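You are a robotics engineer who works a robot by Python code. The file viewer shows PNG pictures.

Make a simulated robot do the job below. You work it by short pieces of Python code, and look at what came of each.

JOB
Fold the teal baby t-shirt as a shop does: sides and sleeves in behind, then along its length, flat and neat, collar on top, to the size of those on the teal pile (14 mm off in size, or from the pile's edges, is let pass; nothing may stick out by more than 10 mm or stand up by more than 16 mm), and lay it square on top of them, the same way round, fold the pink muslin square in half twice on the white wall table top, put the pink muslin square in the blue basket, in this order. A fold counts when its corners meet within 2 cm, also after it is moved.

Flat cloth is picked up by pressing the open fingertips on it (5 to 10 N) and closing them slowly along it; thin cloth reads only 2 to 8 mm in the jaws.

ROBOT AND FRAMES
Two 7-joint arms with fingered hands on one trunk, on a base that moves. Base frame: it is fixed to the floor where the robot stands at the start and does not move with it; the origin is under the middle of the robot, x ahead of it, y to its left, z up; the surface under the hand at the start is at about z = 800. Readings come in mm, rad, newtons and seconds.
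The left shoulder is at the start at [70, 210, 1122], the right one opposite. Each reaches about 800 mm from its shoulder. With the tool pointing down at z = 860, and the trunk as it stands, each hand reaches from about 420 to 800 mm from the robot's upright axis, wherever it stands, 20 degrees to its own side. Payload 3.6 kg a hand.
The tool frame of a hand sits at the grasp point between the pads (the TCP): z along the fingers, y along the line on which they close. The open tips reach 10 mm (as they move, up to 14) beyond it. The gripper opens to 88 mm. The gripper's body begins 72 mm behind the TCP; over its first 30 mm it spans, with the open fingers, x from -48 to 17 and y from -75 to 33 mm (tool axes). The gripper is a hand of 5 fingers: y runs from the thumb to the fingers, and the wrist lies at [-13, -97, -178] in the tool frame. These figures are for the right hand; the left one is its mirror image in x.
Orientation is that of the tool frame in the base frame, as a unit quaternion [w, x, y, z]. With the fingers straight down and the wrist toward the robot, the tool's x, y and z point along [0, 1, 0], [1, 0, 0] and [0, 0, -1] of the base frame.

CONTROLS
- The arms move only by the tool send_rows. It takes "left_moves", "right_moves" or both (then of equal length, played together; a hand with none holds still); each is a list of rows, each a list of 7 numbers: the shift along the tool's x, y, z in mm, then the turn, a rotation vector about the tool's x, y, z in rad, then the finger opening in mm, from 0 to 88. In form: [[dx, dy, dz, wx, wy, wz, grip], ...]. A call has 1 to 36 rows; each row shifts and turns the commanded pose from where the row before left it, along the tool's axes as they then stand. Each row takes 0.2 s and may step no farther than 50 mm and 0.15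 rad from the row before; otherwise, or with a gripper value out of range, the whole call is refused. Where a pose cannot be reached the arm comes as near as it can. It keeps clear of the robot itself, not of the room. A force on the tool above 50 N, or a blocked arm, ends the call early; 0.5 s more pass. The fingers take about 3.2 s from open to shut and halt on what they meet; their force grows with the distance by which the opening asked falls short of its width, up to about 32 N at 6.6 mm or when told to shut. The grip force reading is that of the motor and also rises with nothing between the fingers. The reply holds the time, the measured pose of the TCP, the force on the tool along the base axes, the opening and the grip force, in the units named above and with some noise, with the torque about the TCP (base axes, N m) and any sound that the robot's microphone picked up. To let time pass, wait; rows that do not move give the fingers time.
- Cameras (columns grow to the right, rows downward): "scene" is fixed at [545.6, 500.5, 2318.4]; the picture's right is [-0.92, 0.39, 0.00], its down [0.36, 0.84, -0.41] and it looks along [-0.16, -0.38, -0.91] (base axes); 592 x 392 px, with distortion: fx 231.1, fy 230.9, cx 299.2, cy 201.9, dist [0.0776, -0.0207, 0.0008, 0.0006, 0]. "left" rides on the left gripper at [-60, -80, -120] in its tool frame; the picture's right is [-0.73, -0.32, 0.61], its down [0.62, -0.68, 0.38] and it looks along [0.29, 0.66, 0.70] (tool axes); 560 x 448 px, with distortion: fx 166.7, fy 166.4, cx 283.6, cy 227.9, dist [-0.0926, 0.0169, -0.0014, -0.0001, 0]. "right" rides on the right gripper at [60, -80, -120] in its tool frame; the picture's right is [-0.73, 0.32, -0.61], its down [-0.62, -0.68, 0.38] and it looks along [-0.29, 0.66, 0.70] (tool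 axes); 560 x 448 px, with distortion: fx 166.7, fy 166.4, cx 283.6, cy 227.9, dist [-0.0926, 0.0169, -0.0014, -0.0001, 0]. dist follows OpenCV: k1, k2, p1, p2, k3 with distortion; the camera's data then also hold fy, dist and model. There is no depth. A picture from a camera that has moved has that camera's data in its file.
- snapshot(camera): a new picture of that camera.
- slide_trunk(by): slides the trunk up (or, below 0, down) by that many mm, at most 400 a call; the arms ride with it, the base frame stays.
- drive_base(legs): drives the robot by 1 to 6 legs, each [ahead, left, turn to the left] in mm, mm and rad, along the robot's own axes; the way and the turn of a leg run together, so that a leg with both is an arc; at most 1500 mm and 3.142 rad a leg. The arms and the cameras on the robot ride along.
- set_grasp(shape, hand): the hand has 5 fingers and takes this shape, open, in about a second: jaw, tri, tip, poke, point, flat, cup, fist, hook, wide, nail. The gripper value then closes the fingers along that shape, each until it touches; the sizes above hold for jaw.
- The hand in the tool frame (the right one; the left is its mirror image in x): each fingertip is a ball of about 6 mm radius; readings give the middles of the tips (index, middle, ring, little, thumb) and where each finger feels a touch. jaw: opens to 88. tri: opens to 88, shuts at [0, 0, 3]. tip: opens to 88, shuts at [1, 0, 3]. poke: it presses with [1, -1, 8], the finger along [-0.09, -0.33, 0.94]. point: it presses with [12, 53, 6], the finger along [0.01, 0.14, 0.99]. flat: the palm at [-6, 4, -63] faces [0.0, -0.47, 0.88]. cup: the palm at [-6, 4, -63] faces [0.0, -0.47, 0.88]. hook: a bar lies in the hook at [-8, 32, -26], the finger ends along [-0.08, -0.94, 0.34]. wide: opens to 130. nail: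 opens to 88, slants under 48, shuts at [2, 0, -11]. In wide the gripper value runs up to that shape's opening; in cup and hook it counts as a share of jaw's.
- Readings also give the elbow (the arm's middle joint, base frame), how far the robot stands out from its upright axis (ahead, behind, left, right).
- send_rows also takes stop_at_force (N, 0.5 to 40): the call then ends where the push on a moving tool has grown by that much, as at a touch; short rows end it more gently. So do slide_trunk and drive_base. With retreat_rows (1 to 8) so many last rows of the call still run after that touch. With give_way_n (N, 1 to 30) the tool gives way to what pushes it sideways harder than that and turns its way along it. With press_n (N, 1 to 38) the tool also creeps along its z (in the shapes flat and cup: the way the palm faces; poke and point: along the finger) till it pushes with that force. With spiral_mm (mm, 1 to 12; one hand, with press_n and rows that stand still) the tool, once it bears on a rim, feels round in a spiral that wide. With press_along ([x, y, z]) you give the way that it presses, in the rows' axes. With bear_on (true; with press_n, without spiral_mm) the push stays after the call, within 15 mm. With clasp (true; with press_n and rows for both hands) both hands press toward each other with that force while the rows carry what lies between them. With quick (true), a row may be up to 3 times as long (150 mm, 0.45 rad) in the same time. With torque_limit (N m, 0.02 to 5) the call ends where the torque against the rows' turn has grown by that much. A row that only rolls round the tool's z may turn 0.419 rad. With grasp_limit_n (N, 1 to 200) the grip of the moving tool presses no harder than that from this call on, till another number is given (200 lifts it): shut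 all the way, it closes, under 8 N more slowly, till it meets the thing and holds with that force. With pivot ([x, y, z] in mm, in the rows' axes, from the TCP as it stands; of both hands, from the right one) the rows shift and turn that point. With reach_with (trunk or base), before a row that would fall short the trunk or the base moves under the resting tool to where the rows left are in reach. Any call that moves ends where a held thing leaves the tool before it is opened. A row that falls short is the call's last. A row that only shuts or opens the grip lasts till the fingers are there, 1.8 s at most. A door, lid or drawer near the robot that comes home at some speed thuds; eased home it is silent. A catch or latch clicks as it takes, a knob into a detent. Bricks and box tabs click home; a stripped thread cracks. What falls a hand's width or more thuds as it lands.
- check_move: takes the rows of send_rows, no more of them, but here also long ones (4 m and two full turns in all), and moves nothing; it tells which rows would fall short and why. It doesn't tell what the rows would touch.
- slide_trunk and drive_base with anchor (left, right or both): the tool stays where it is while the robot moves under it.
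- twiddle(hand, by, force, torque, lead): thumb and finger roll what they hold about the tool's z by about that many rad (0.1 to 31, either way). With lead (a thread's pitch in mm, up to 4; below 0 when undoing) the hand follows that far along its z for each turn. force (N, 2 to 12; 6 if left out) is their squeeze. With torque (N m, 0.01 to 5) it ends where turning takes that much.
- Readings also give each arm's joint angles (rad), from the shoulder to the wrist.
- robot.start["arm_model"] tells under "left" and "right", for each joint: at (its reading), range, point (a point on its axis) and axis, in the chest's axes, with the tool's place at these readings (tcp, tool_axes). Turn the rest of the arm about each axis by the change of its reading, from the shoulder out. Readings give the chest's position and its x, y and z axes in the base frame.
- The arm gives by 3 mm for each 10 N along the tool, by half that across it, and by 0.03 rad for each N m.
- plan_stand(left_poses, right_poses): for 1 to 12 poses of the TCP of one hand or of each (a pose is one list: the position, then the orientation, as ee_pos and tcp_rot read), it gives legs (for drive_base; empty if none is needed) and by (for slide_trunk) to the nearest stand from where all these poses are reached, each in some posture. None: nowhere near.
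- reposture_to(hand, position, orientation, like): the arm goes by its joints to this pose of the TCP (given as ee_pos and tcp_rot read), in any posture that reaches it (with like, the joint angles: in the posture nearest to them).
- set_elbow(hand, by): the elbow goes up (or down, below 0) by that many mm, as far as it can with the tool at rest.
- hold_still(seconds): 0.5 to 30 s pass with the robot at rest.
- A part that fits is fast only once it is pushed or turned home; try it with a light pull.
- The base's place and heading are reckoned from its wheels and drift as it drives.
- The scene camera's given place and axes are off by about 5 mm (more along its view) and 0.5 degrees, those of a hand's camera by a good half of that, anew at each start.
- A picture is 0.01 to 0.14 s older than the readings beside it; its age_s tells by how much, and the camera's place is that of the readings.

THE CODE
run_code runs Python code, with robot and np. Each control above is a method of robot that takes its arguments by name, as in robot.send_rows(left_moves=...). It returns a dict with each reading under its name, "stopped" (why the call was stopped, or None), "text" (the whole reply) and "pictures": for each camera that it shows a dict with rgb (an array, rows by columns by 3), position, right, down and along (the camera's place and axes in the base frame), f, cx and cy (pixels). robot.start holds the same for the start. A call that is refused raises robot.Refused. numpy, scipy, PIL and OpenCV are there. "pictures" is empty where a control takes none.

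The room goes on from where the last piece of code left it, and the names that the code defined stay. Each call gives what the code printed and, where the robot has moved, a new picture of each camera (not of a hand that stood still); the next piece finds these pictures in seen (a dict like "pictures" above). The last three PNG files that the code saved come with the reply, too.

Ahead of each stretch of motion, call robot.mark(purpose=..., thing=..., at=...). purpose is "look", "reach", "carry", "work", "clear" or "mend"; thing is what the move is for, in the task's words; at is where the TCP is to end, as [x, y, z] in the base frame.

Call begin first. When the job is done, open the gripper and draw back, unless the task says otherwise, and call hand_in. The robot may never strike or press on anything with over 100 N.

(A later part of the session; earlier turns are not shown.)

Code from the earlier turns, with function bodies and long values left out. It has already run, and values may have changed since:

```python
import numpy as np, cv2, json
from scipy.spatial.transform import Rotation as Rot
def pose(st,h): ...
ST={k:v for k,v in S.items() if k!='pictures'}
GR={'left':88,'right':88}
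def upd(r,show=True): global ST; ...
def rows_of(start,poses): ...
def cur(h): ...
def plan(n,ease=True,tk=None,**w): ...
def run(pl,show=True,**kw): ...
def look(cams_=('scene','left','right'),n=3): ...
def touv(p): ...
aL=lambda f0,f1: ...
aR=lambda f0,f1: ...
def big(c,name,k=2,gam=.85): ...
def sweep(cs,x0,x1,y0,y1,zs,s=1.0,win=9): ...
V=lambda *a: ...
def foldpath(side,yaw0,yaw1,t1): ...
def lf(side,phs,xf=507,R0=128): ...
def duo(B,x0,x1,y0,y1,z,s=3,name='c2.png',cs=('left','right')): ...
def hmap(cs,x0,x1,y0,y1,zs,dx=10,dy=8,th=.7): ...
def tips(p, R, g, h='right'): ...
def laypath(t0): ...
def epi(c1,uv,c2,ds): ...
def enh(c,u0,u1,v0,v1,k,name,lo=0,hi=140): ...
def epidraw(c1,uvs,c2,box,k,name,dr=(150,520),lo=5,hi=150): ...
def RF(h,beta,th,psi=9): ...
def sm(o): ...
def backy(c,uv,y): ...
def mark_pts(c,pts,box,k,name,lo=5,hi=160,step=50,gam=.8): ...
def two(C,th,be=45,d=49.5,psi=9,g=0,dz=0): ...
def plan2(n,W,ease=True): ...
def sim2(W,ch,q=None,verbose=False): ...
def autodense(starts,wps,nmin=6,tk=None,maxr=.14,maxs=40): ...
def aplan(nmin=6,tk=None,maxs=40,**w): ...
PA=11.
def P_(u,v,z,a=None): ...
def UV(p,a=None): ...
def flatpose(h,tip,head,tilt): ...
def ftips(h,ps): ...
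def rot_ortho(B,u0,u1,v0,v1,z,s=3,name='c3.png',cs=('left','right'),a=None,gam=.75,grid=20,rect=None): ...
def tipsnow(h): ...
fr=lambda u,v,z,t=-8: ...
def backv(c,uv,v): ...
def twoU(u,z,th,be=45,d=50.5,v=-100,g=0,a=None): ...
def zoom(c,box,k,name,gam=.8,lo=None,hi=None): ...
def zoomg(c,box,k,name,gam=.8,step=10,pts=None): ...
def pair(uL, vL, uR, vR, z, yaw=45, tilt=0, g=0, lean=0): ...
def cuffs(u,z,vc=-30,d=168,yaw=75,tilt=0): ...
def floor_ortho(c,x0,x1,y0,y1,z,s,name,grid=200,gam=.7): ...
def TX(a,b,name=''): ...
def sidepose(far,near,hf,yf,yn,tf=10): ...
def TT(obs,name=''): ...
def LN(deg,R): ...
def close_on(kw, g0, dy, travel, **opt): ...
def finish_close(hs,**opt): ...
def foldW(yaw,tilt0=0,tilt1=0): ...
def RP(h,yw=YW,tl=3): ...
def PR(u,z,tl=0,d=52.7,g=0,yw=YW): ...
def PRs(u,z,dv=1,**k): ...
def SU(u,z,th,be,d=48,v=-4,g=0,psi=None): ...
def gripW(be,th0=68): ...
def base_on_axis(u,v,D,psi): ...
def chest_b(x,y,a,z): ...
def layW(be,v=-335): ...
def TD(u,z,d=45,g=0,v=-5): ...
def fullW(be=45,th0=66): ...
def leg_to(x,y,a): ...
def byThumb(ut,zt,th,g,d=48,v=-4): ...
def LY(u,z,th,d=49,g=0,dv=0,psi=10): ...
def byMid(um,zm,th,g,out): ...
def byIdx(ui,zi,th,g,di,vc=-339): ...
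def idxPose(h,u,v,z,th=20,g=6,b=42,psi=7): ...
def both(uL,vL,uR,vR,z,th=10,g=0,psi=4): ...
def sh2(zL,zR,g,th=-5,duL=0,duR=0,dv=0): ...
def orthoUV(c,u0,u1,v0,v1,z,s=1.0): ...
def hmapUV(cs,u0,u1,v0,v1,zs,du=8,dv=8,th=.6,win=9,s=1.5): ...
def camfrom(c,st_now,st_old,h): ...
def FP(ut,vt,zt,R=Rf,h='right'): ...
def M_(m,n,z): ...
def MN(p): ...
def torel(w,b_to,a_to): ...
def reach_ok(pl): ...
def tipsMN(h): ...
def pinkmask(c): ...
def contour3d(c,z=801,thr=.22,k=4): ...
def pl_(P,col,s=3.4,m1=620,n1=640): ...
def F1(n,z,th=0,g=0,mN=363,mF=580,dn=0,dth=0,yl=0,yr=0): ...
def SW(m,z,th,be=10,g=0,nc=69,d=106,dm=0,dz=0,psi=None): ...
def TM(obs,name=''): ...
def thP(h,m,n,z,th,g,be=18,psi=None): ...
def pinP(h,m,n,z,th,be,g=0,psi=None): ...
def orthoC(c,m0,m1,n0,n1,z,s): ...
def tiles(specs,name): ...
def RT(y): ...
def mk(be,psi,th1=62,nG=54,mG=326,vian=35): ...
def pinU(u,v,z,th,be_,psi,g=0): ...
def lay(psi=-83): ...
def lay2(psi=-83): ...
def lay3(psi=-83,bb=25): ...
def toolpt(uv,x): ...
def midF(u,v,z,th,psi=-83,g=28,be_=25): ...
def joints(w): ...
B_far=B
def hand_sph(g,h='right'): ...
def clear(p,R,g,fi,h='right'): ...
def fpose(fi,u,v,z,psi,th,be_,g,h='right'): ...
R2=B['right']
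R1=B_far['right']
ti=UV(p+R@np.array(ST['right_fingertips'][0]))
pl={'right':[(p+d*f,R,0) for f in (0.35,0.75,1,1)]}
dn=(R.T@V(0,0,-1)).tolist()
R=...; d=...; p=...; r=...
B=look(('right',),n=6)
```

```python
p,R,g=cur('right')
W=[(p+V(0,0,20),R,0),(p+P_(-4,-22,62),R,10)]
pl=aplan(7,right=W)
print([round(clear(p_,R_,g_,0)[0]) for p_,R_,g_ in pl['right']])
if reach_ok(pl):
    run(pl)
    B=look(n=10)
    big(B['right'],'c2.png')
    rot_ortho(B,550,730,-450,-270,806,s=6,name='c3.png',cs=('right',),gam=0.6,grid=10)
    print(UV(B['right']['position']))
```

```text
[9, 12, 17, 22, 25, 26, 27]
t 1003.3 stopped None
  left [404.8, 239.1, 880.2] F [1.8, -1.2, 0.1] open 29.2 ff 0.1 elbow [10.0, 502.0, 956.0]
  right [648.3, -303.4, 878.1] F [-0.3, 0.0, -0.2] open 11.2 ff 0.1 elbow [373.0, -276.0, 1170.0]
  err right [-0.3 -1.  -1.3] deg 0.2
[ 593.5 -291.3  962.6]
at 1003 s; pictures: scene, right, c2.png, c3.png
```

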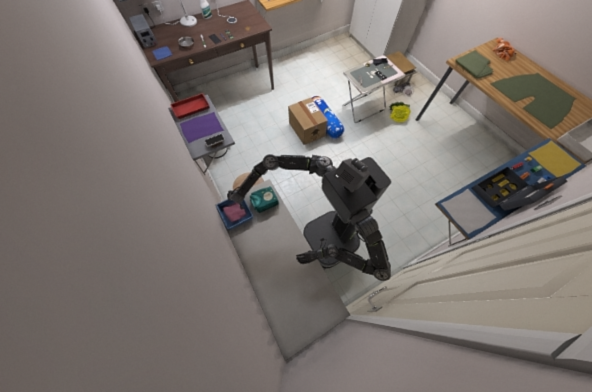

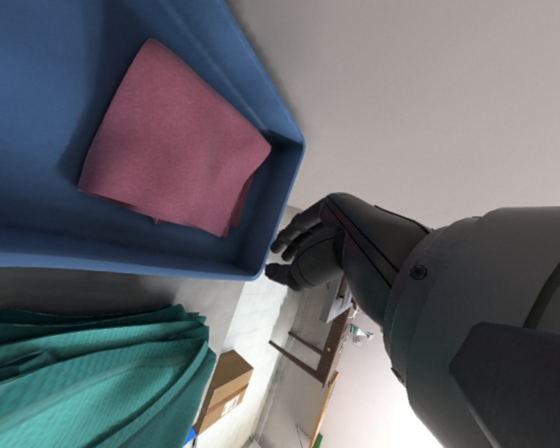

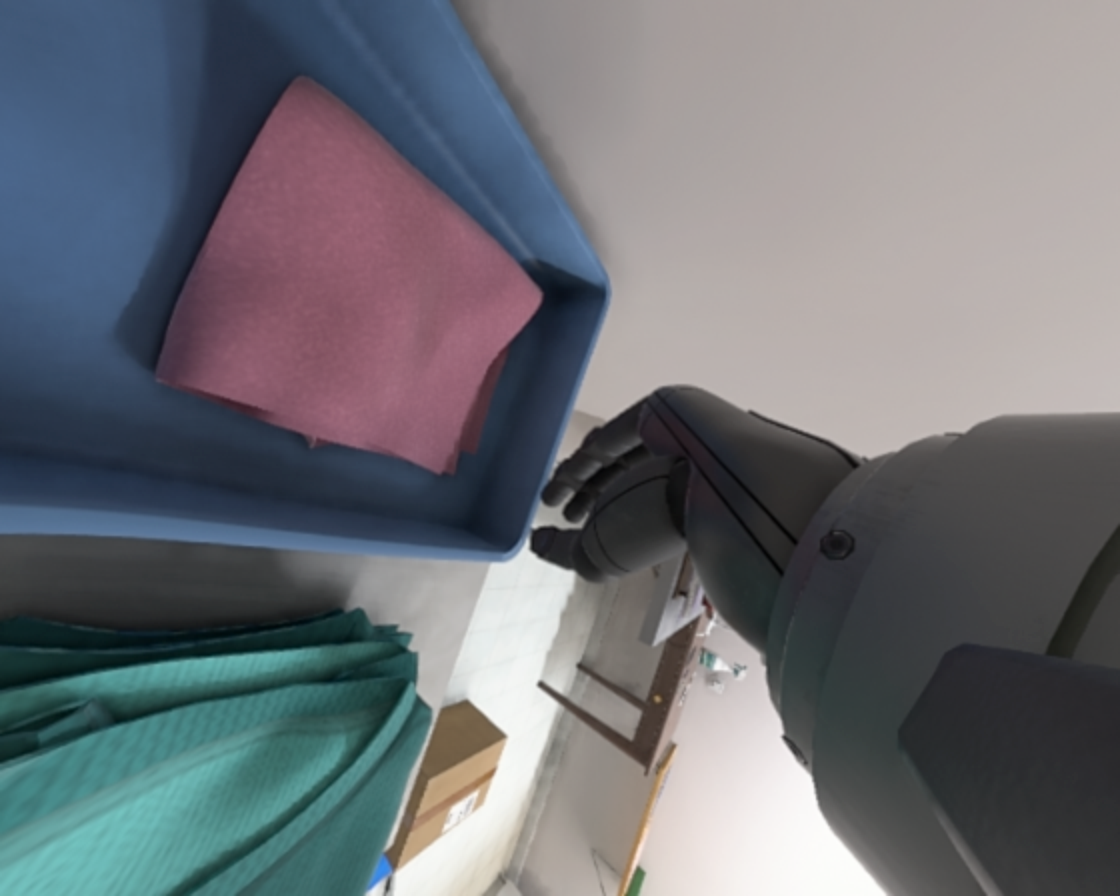

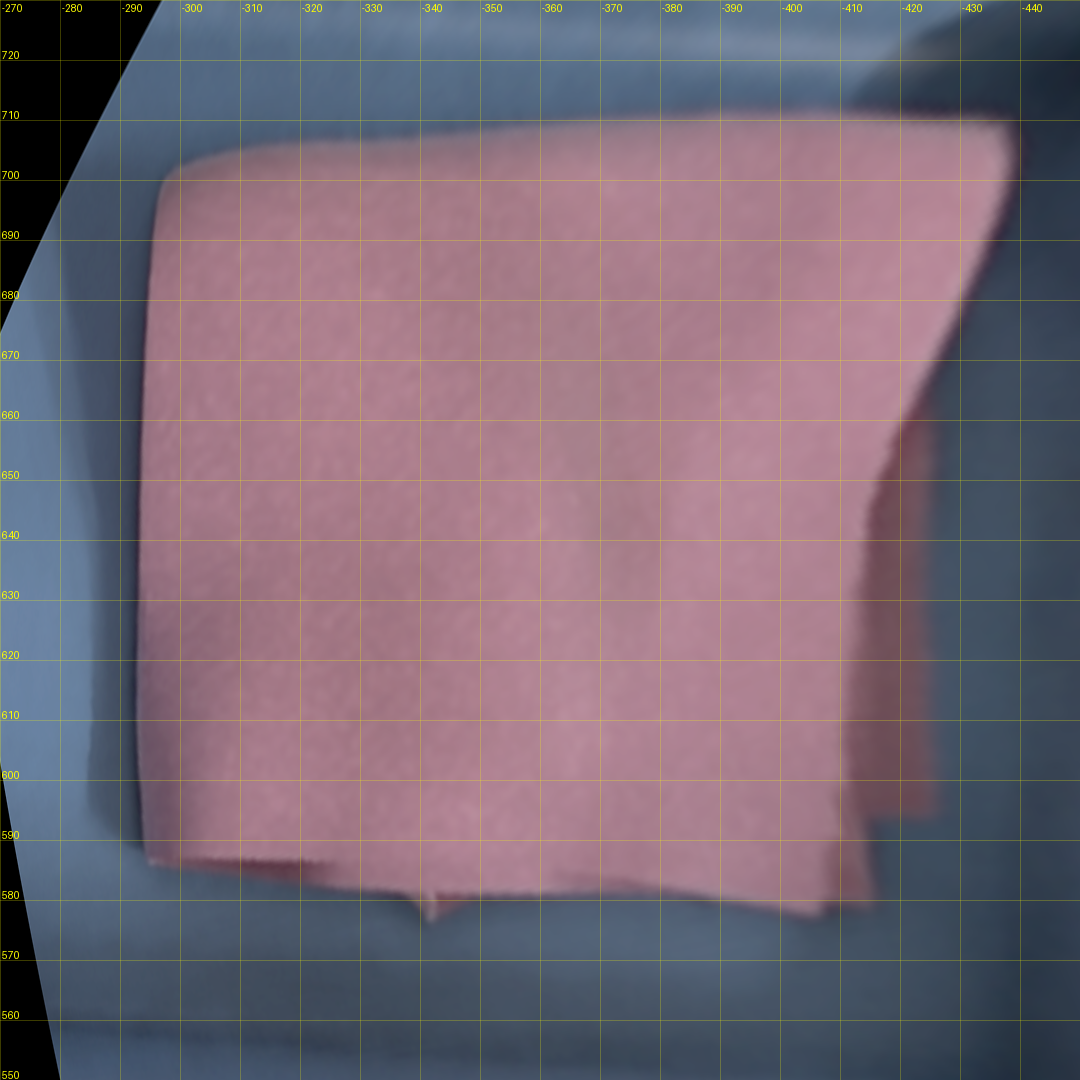

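```python
B_mid=B
r=robot.set_grasp(shape='tip',hand='right'); upd(r)
print(ST['right_fingertips'],ST['right_opening'])
GR['right']=88.0
B=look(n=4)
big(B['right'],'c2.png')
zoomg(B['left'],(420,60,560,190),6,'c1.png')
```

```text
t 1004.2 stopped None
  left [404.8, 239.2, 880.1] F [1.9, -1.0, 0.2] open 29.2 ff 0.0 elbow [10.0, 502.0, 956.0]
  right [648.4, -303.3, 878.2] F [-0.5, 0.2, -0.3] open 77.5 ff 0.0 elbow [373.0, -276.0, 1170.0]
[[1.3, 49.6, 1.5], [-7.9, -2.9, -38.0], [-20.5, -7.5, -43.9], [-30.3, -7.6, -47.0], [0.1, -49.2, 1.9]] 77.5
at 1004 s; pictures: scene, right, c2.png, c1.png
```

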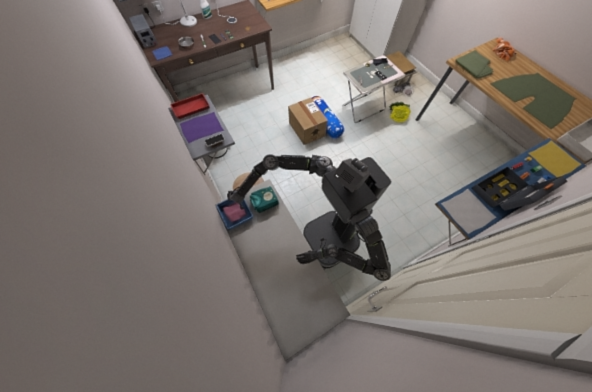

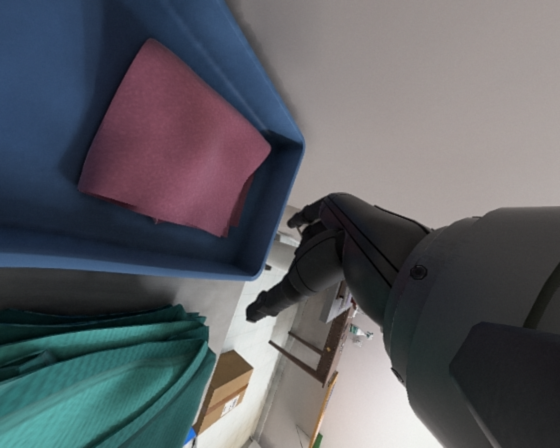

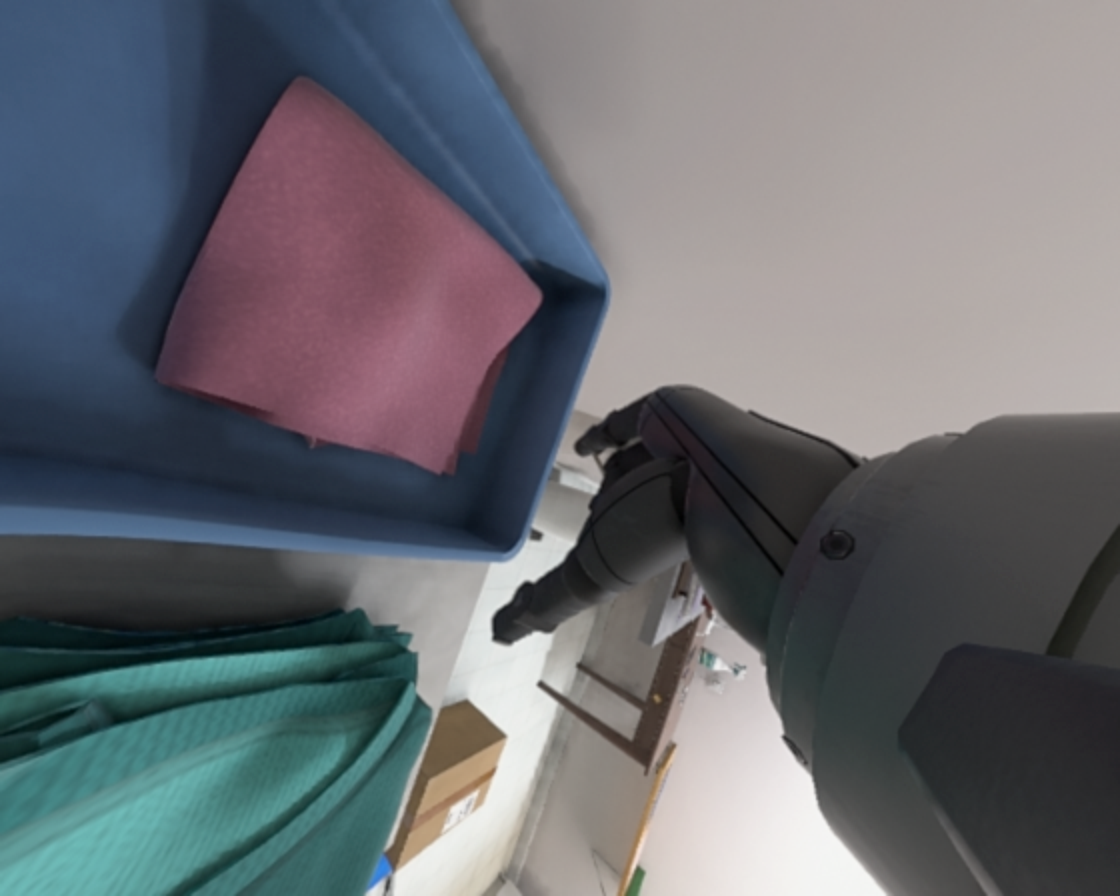

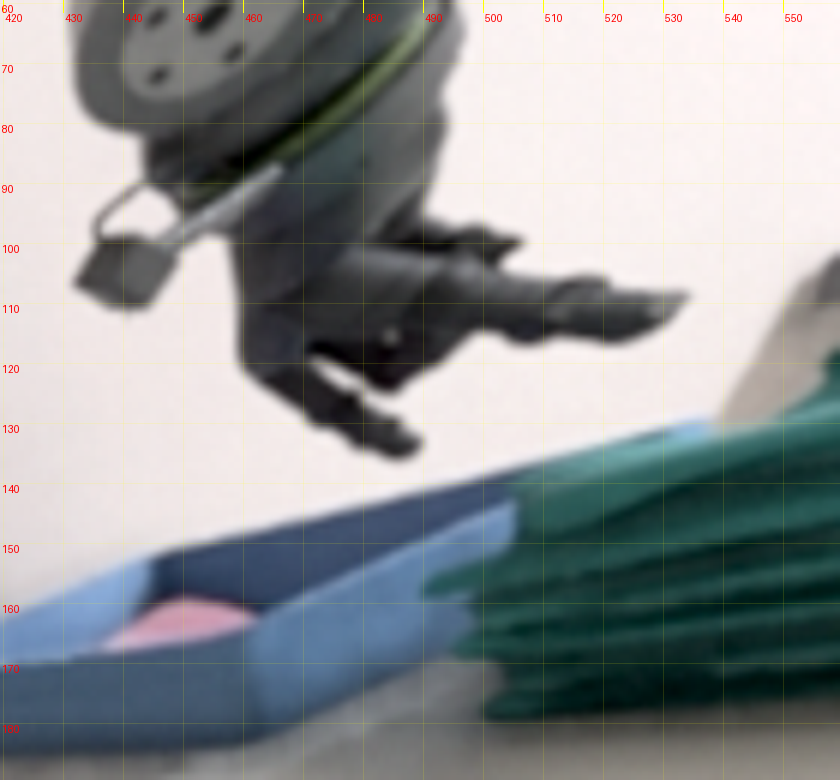

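```python
def tip_sph(d):
    g=d-12; S=[]
    def chain(pts,i):
        for (a,ra),(b,rb) in zip(pts[:-1],pts[1:]):
            for f in (0,.33,.66,1): S.append((*(a+(b-a)*f),ra+(rb-ra)*f,i))
    chain([(V(1,d/2,2.5),6),(V(4,27+0.25*g,-18),8),(V(5,28+0.1*g,-50),10),(V(5,20,-75),12)],0)
    chain([(V(0,-d/2,2.5),6),(V(0,-17-0.36*g,-13),8),(V(0,-26-0.12*g,-48),13),(V(-5,-45,-85),22)],4)
    for i,(x,z,tp) in enumerate(((-9,-19,(-7.9,-2.9,-38)),(-23,-24,(-20.5,-7.5,-44)),(-37,-33,(-30,-7.6,-47)))):
        chain([(V(*tp),6),(V(x,0,z-6),7),(V(x,22,z),9),(V(x,26,z-35),10)],i+1)
    return np.array(S)
def clear2(p,R,d):
    S=tip_sph(d); Pw=p+S[:,:3]@R.T; a=np.radians(PA)
    u=Pw[:,0]*np.cos(a)+Pw[:,1]*np.sin(a); v=-Pw[:,0]*np.sin(a)+Pw[:,1]*np.cos(a); z=Pw[:,2]; r=S[:,3]
    tap=np.clip((844-z)/40,0,1)*4; dz=np.maximum(z-844,0)
    du=u-(548+0.075*(v+408)+tap); dv=v-(-441-0.067*(u-567)+tap); dl=(-249-0.06*(u-557)-tap)-v
    return [round(float((np.hypot(np.maximum(x,0),dz)-r).min())) for x in (du,dv,dl)]
def two(th_uv,ix_uv,z,be_,th=0,zt=2.5,xi=1.0):
    a=np.array(th_uv,float);b=np.array(ix_uv,float); d=np.linalg.norm(b-a)
    psi=np.degrees(np.arctan2(b[1]-a[1],b[0]-a[0]))+PA-np.degrees(xi/d)
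    R=RF('right',be_,th,psi); return (P_(*(a+b)/2,z)-R@V(xi/2,0,zt),R,d-12)
for be_ in (-5,-10,-15,-20):
    w0=two((577,-342),(585,-390),830,be_); w1=two((577,-342),(585,-390),812,be_); w2=two((575,-290),(587,-390),812,be_)
    pl=aplan(8,right=[(w0[0]+V(0,0,35),w0[1],w0[2]),w0,w1,(w2[0],w2[1],88)])
    t=robot.check_move(right_moves=rows_of(cur('right'),pl['right']))['text']
    print(be_,clear2(w1[0],w1[1],w1[2]+12),clear2(w2[0],w2[1],w2[2]+12),'OK' if 'every row is in reach' in t else t[:330])
```

```text
-5 [-2, 32, 68] [-2, 43, 31] OK
-10 [2, 33, 67] [1, 43, 31] OK
-15 [6, 33, 65] [4, 43, 31] OK
-20 [10, 33, 62] [8, 43, 31] OK
at 1004 s; pictures: scene
```

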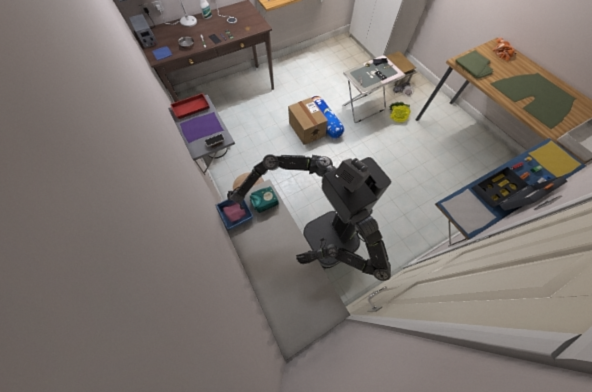

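```python
be_=-17
TH=(577,-340.5); IX=(585,-392)
w0=two(TH,IX,828,be_)
p,R,g=cur('right'); print([np.round(UV(p+R@np.array(x))).tolist() for x in ST['right_fingertips']])
wm=two((582,-352),(598,-408),868,-21)
pl=aplan(14,right=[(wm[0],wm[1],45),w0])
print([clear2(p_,R_,g_+12)[:2] for p_,R_,g_ in pl['right']])
if reach_ok(pl):
    robot.mark(purpose='mend',thing='pink muslin square',at=[float(x) for x in two((575,-295),(587,-392),812,be_)[0]])
    run(pl)
    p,R=pose(ST,'right'); print(ST['right_fingertips'],GR['right'],[np.round(UV(p+R@np.array(x)),1).tolist() for x in ST['right_fingertips']])
    B=look(n=8)
    big(B['right'],'c2.png')
    rot_ortho(B,550,730,-450,-270,808,s=6,name='c3.png',cs=('right',),gam=0.6,grid=10)
    print(UV(B['right']['position']),ST['right_ft_torque'])
```

```text
[[618.0, -448.0, 864.0], [592.0, -413.0, 914.0], [587.0, -418.0, 926.0], [584.0, -424.0, 934.0], [539.0, -395.0, 889.0]]
[[38, 14], [37, 15], [36, 16], [34, 18], [31, 20], [30, 24], [30, 28], [31, 33], [32, 37], [27, 37], [22, 35], [19, 33], [17, 33], [16, 33]]
t 1007.5 stopped None
  left [404.8, 239.3, 880.1] F [2.1, -1.1, 0.2] open 29.2 ff 0.0 elbow [10.0, 502.0, 957.0]
  right [640.7, -248.8, 830.7] F [0.0, 0.8, 0.9] open 39.8 ff 0.1 elbow [397.0, -212.0, 1144.0]
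  err right [ 0.3 -0.2  0.2] deg 0.3
[[-0.2, 25.4, 4.4], [-8.0, -2.9, -38.9], [-21.1, -6.1, -46.5], [-29.3, -6.4, -52.0], [0.5, -27.3, 2.3]] 40.11765535785354 [[583.3, -391.9, 826.6], [584.9, -363.0, 870.2], [574.3, -361.2, 881.4], [568.2, -361.7, 889.0], [577.6, -339.5, 828.3]]
[ 660.7 -274.2  927.5] [-0.01, -0.04, 0.0]
at 1008 s; pictures: scene, right, c2.png, c3.png
```

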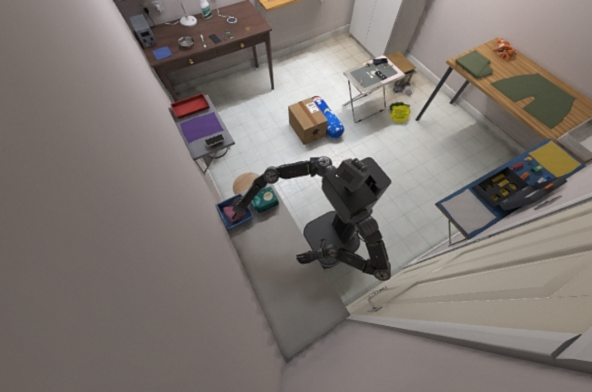

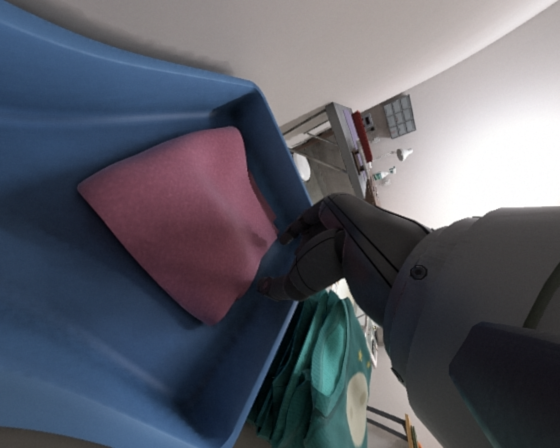

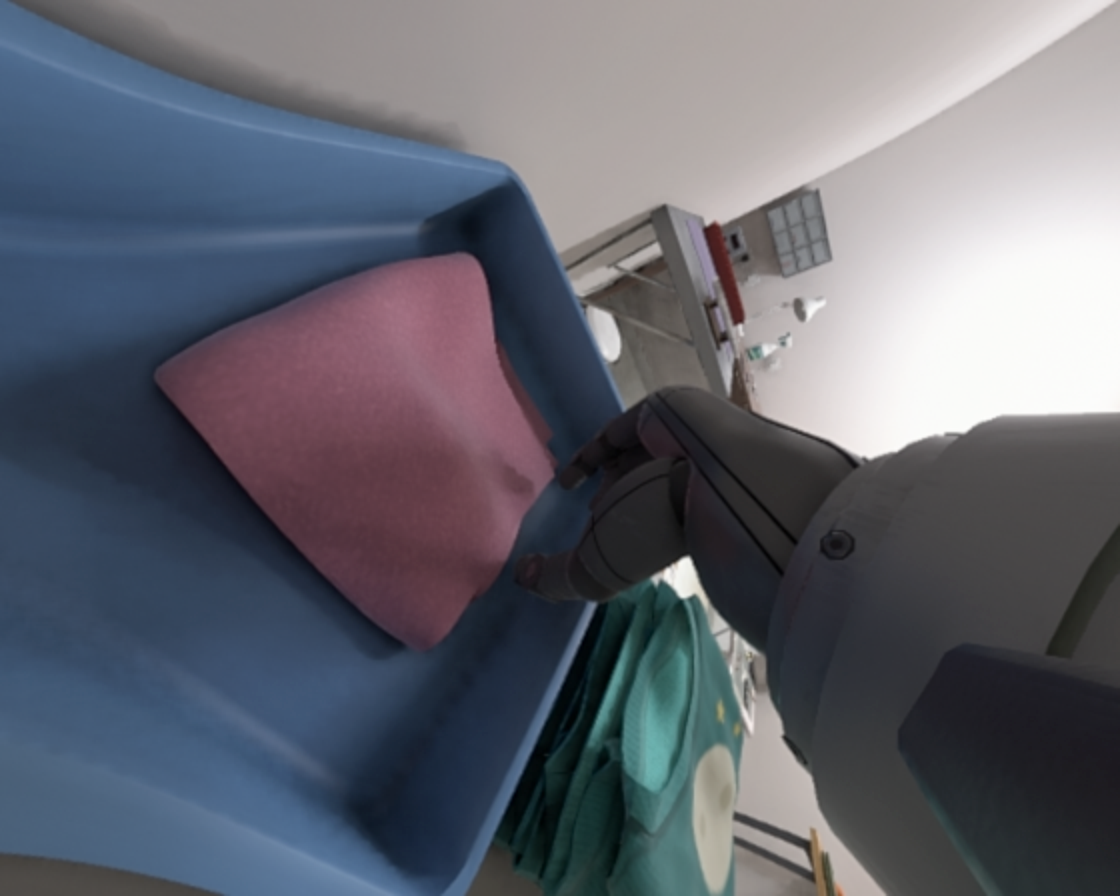

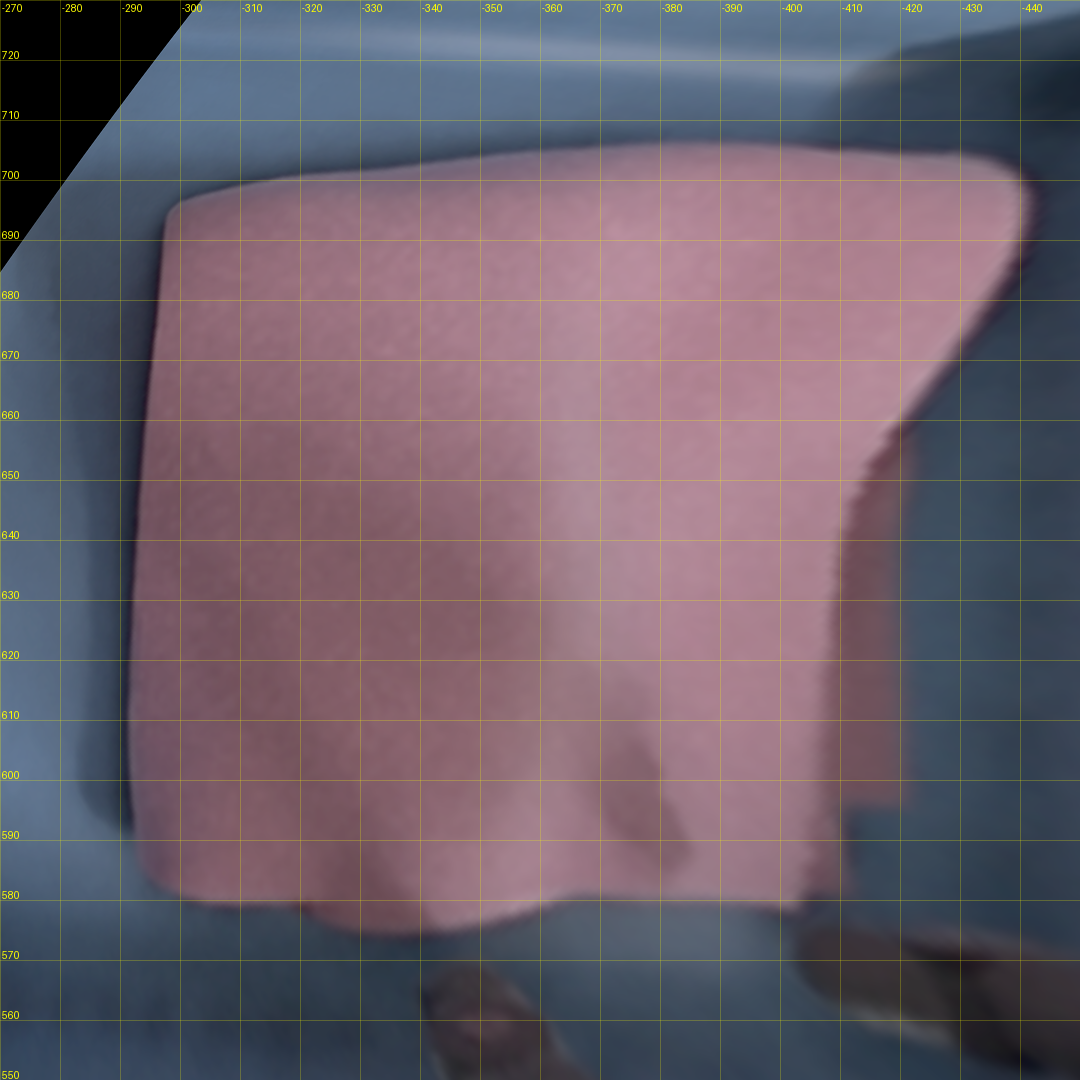

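```python
def two2(th_uv,ix_uv,z,be_,tt,ti):
    # tt,ti: tip middles in the tool frame
    tt=np.array(tt,float);ti=np.array(ti,float)
    a=P_(*th_uv,z);b=P_(*ix_uv,z)
    from scipy.optimize import least_squares
    def f(x):
        R=RF('right',be_,x[0],x[1]); d=R@(ti-tt); e=(b-a)/np.linalg.norm(b-a)
        return [d[2],d[0]*e[1]-d[1]*e[0]]
    s=least_squares(f,[0,-70]).x; R=RF('right',be_,*s)
    return ((a+b)/2-R@(tt+ti)/2,R),s
tt=[0.3,-27,2.4];ti=[0.2,25.6,4.0]
(pp,RR),s=two2((576.8,-340.5),(585,-392.4),815,be_,tt,ti); print(s)
g=GR['right']
pl=plan(5,right=[(pp,RR,g)])
run(pl)
t0=np.array(ST['right_ft_torque']);F0=np.array(ST['right_contact_force']);print(t0,F0)
p,R,g=cur('right'); dn=(R.T@V(0,0,-1)).tolist()
r=run({'right':[(p,R,g)]*8},press_n=5.5,press_along=dn)
p,R=pose(ST,'right'); print(ST['right_fingertips'],[np.round(UV(p+R@np.array(x)),1).tolist() for x in ST['right_fingertips']],ST['right_ft_torque'],ST.get('right_mean force'))
print([l for l in r['text'].split('\n') if 'touch' in l])
B=look(('right',),n=8)
big(B['right'],'c2.png')
rot_ortho(B,550,730,-450,-270,808,s=6,name='c3.png',cs=('right',),gam=0.6,grid=10)
```

```text
[  1.6 -69.4]
t 1008.9 stopped None
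  left [404.8, 239.4, 880.1] F [2.1, -1.0, 0.1] open 29.2 ff 0.0 elbow [10.0, 502.0, 957.0]
  right [641.2, -249.4, 818.3] F [-0.1, 0.9, 0.4] open 39.8 ff 0.1 elbow [397.0, -210.0, 1138.0]
  err right [ 0.2 -0.2  0.1] deg 0.3
[-0.1 -0.1  0. ] [-0.1  0.9  0.4]
t 1010.8 stopped None
  left [404.5, 239.8, 880.0] F [2.1, -0.9, 0.1] open 29.2 ff 0.1 elbow [10.0, 502.0, 957.0]
  right [640.9, -248.5, 814.5] F [0.7, 1.4, 3.9] open 40.1 ff 0.0 elbow [397.0, -209.0, 1134.0]
  err right [-0.3  0.9 -3.8] deg 0.2
[[-0.9, 25.9, 3.2], [-8.0, -2.9, -38.9], [-21.1, -6.1, -46.5], [-29.3, -6.4, -52.0], [0.0, -27.4, 2.1]] [[584.2, -392.1, 812.3], [584.6, -361.8, 854.0], [573.8, -360.1, 864.9], [567.5, -360.6, 872.6], [576.7, -339.3, 811.8]] [-0.1, 0.02, -0.05] [0.94, 0.97, 3.72]
['right_touch: [-, -, -, -, [2.6, -29.8, 9.4]]']
at 1011 s; pictures: scene, right, c2.png, c3.png
```

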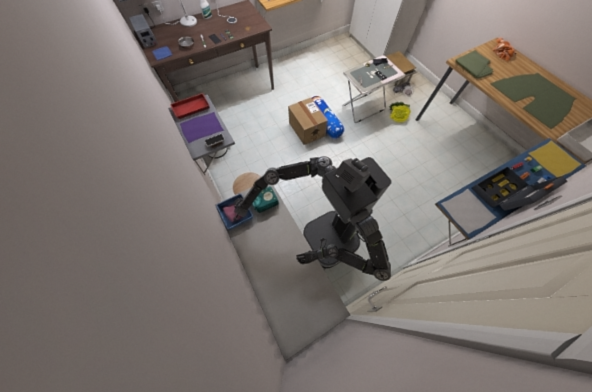

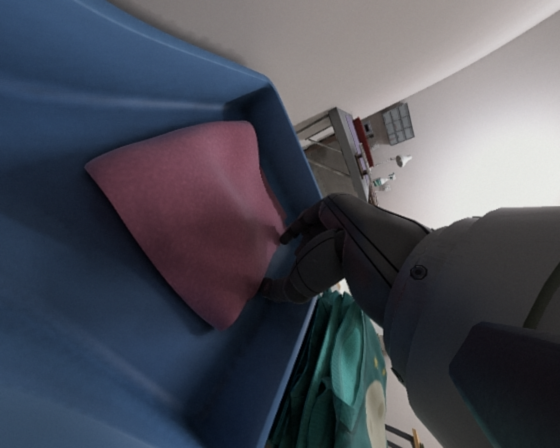

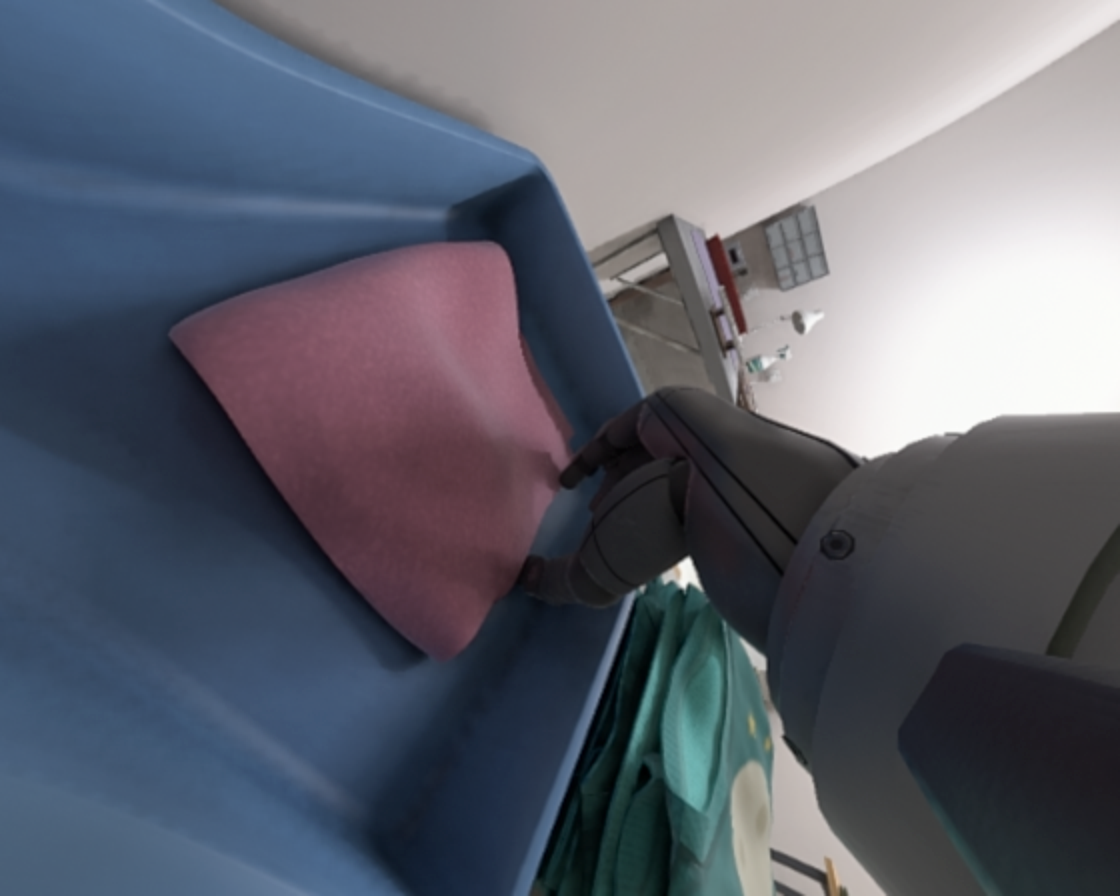

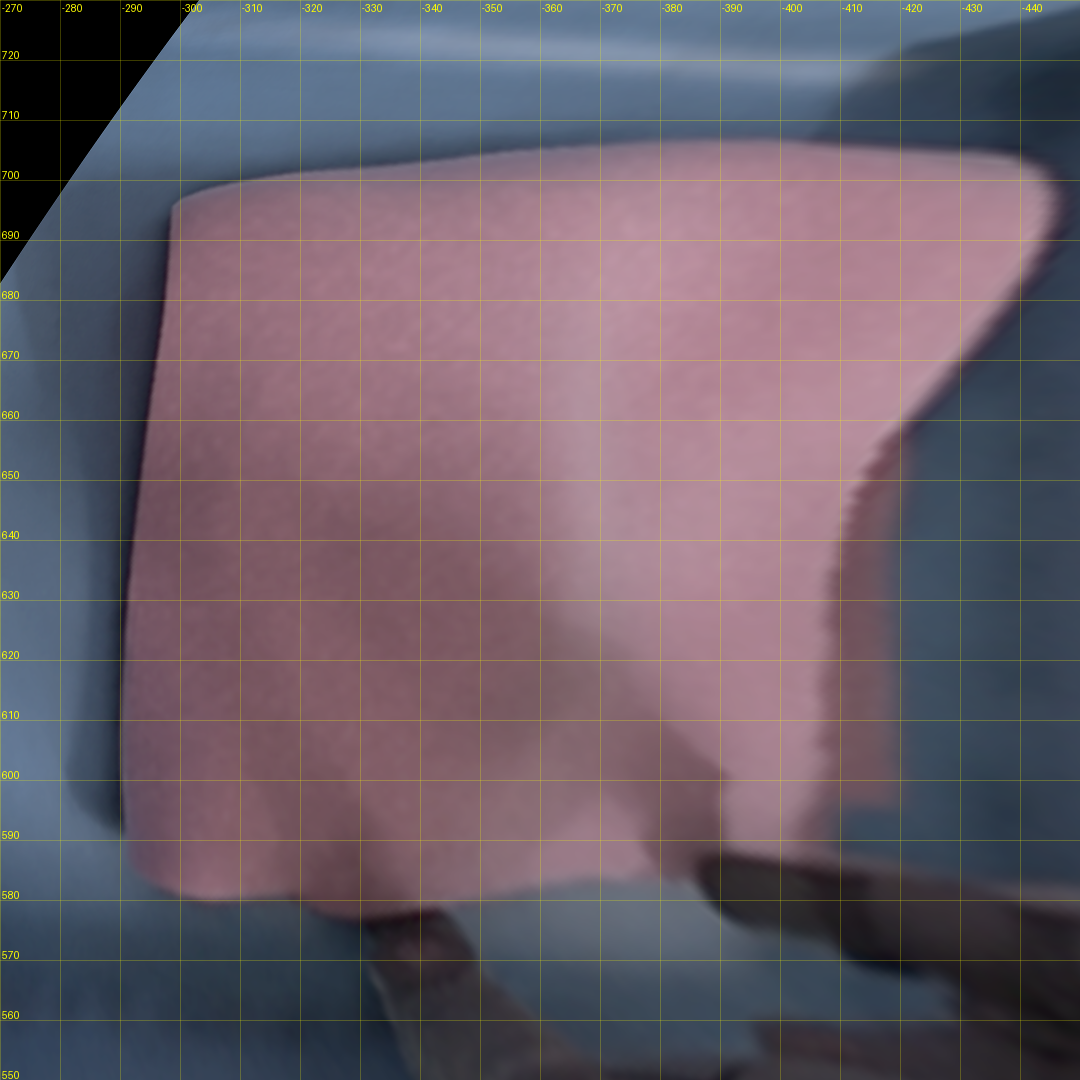

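```python
def spread(th0,ix0,th1,ix1,n,z,be_,zi=(3.6,3.0),zt=2.2):
    rows=[]
    for k in range(1,n+1):
        f=k/n; a=np.array(th0)*(1-f)+np.array(th1)*f; b=np.array(ix0)*(1-f)+np.array(ix1)*f; d=np.linalg.norm(a-b)
        (pp,RR),s=two2(a,b,z,be_,[0,-d/2-0.7,zt],[-0.5,d/2-0.7,zi[0]*(1-f)+zi[1]*f])
        rows.append((pp,RR,min(88,d-13)))
    return rows
p,R,g=cur('right')
th0=(576.7,-339.3); ix0=(584.2,-392.1)
r0=spread(th0,ix0,th0,ix0,1,812,be_)[0]; print(r0[0]-p,np.degrees(Rot.from_matrix(R.T@r0[1]).as_rotvec()),r0[2])
th1=(572,-311.5)
rows=spread(th0,ix0,th1,ix0,8,812,be_)
off=p-r0[0]; rows=[(a+off,b,c) for a,b,c in rows]; rows+= [rows[-1]]*2
print(clear2(rows[-1][0],rows[-1][1],rows[-1][2]+12))
dn=(R.T@V(0,0,-1)).tolist()
r=run({'right':rows},press_n=5.5,press_along=dn)
p,R=pose(ST,'right'); print(ST['right_fingertips'],[np.round(UV(p+R@np.array(x)),1).tolist() for x in ST['right_fingertips']],ST['right_ft_torque'],ST.get('right_mean force'))
print([l for l in r['text'].split('\n') if 'touch' in l])
B=look(('right',),n=8)
big(B['right'],'c2.png')
rot_ortho(B,550,730,-450,-270,808,s=6,name='c3.png',cs=('right',),gam=0.6,grid=10)
```

```text
[-0.2 -0.  -0.1] [ 0.9 -0.3  0.3] 40.33001031314358
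[6, 39, 51]
t 1013.5 stopped None
  left [404.4, 239.8, 880.2] F [2.2, -0.8, 0.4] open 29.2 ff 0.0 elbow [10.0, 502.0, 957.0]
  right [636.3, -235.6, 813.5] F [0.1, 0.1, 4.8] open 70.0 ff 0.0 elbow [397.0, -208.0, 1136.0]
  err right [ 0.4 -0.3 -1. ] deg 0.5
[[0.7, 42.7, 3.0], [-8.0, -2.9, -38.9], [-21.1, -6.1, -46.5], [-29.3, -6.4, -52.0], [1.0, -42.6, 2.4]] [[586.4, -394.9, 811.0], [582.7, -348.7, 853.0], [571.9, -347.0, 864.0], [565.7, -347.6, 871.7], [573.0, -310.7, 810.3]] [-0.01, -0.1, -0.02] [0.29, 0.08, 4.66]
['right_touch: [-, -, -, -, [4.5, -48.2, 8.0]]']
at 1013 s; pictures: scene, right, c2.png, c3.png
```

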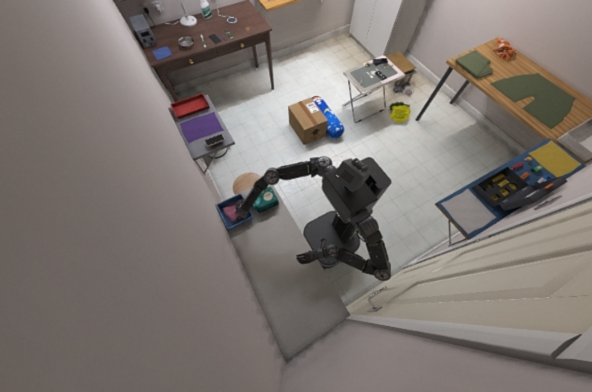

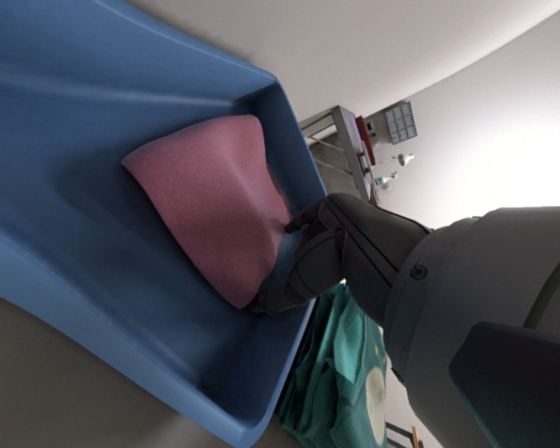

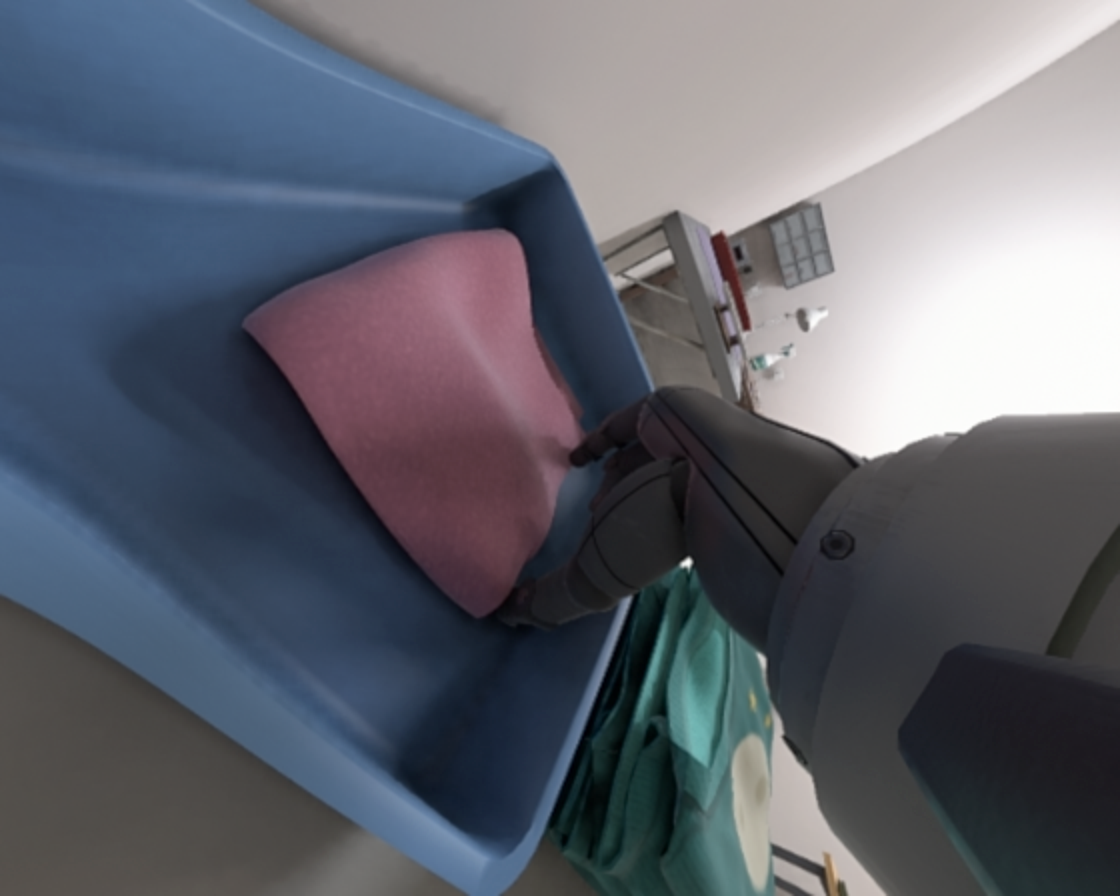

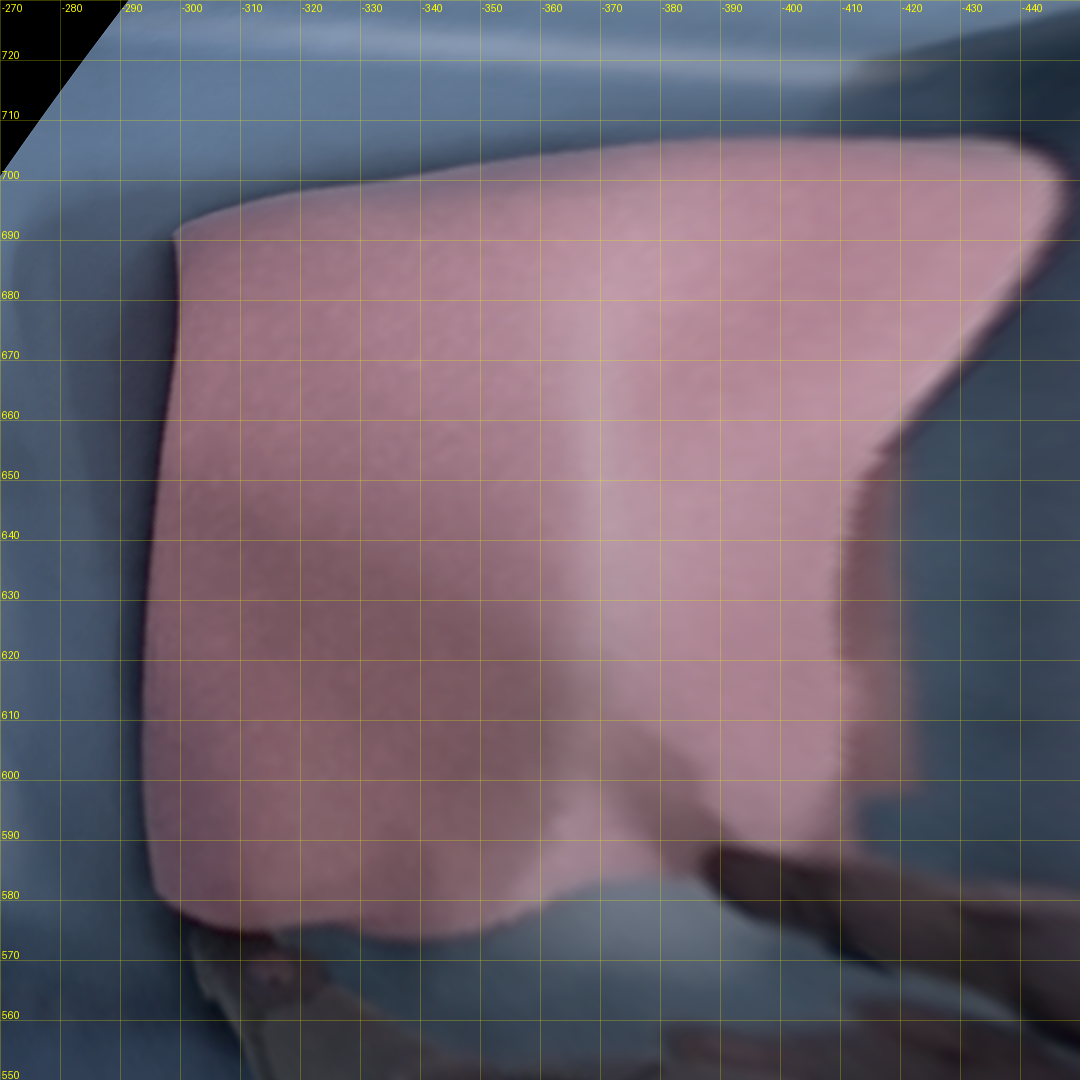

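```python
B=look(('right','scene'),n=14)
zoomg(B['right'],(215,235,305,330),11,'c2.png',gam=0.45,step=5)
c=B['scene']; zoomg(c,(215,190,265,235),18,'c3.png',gam=0.7)
```

```text
at 1013 s; pictures: c2.png, c3.png
```

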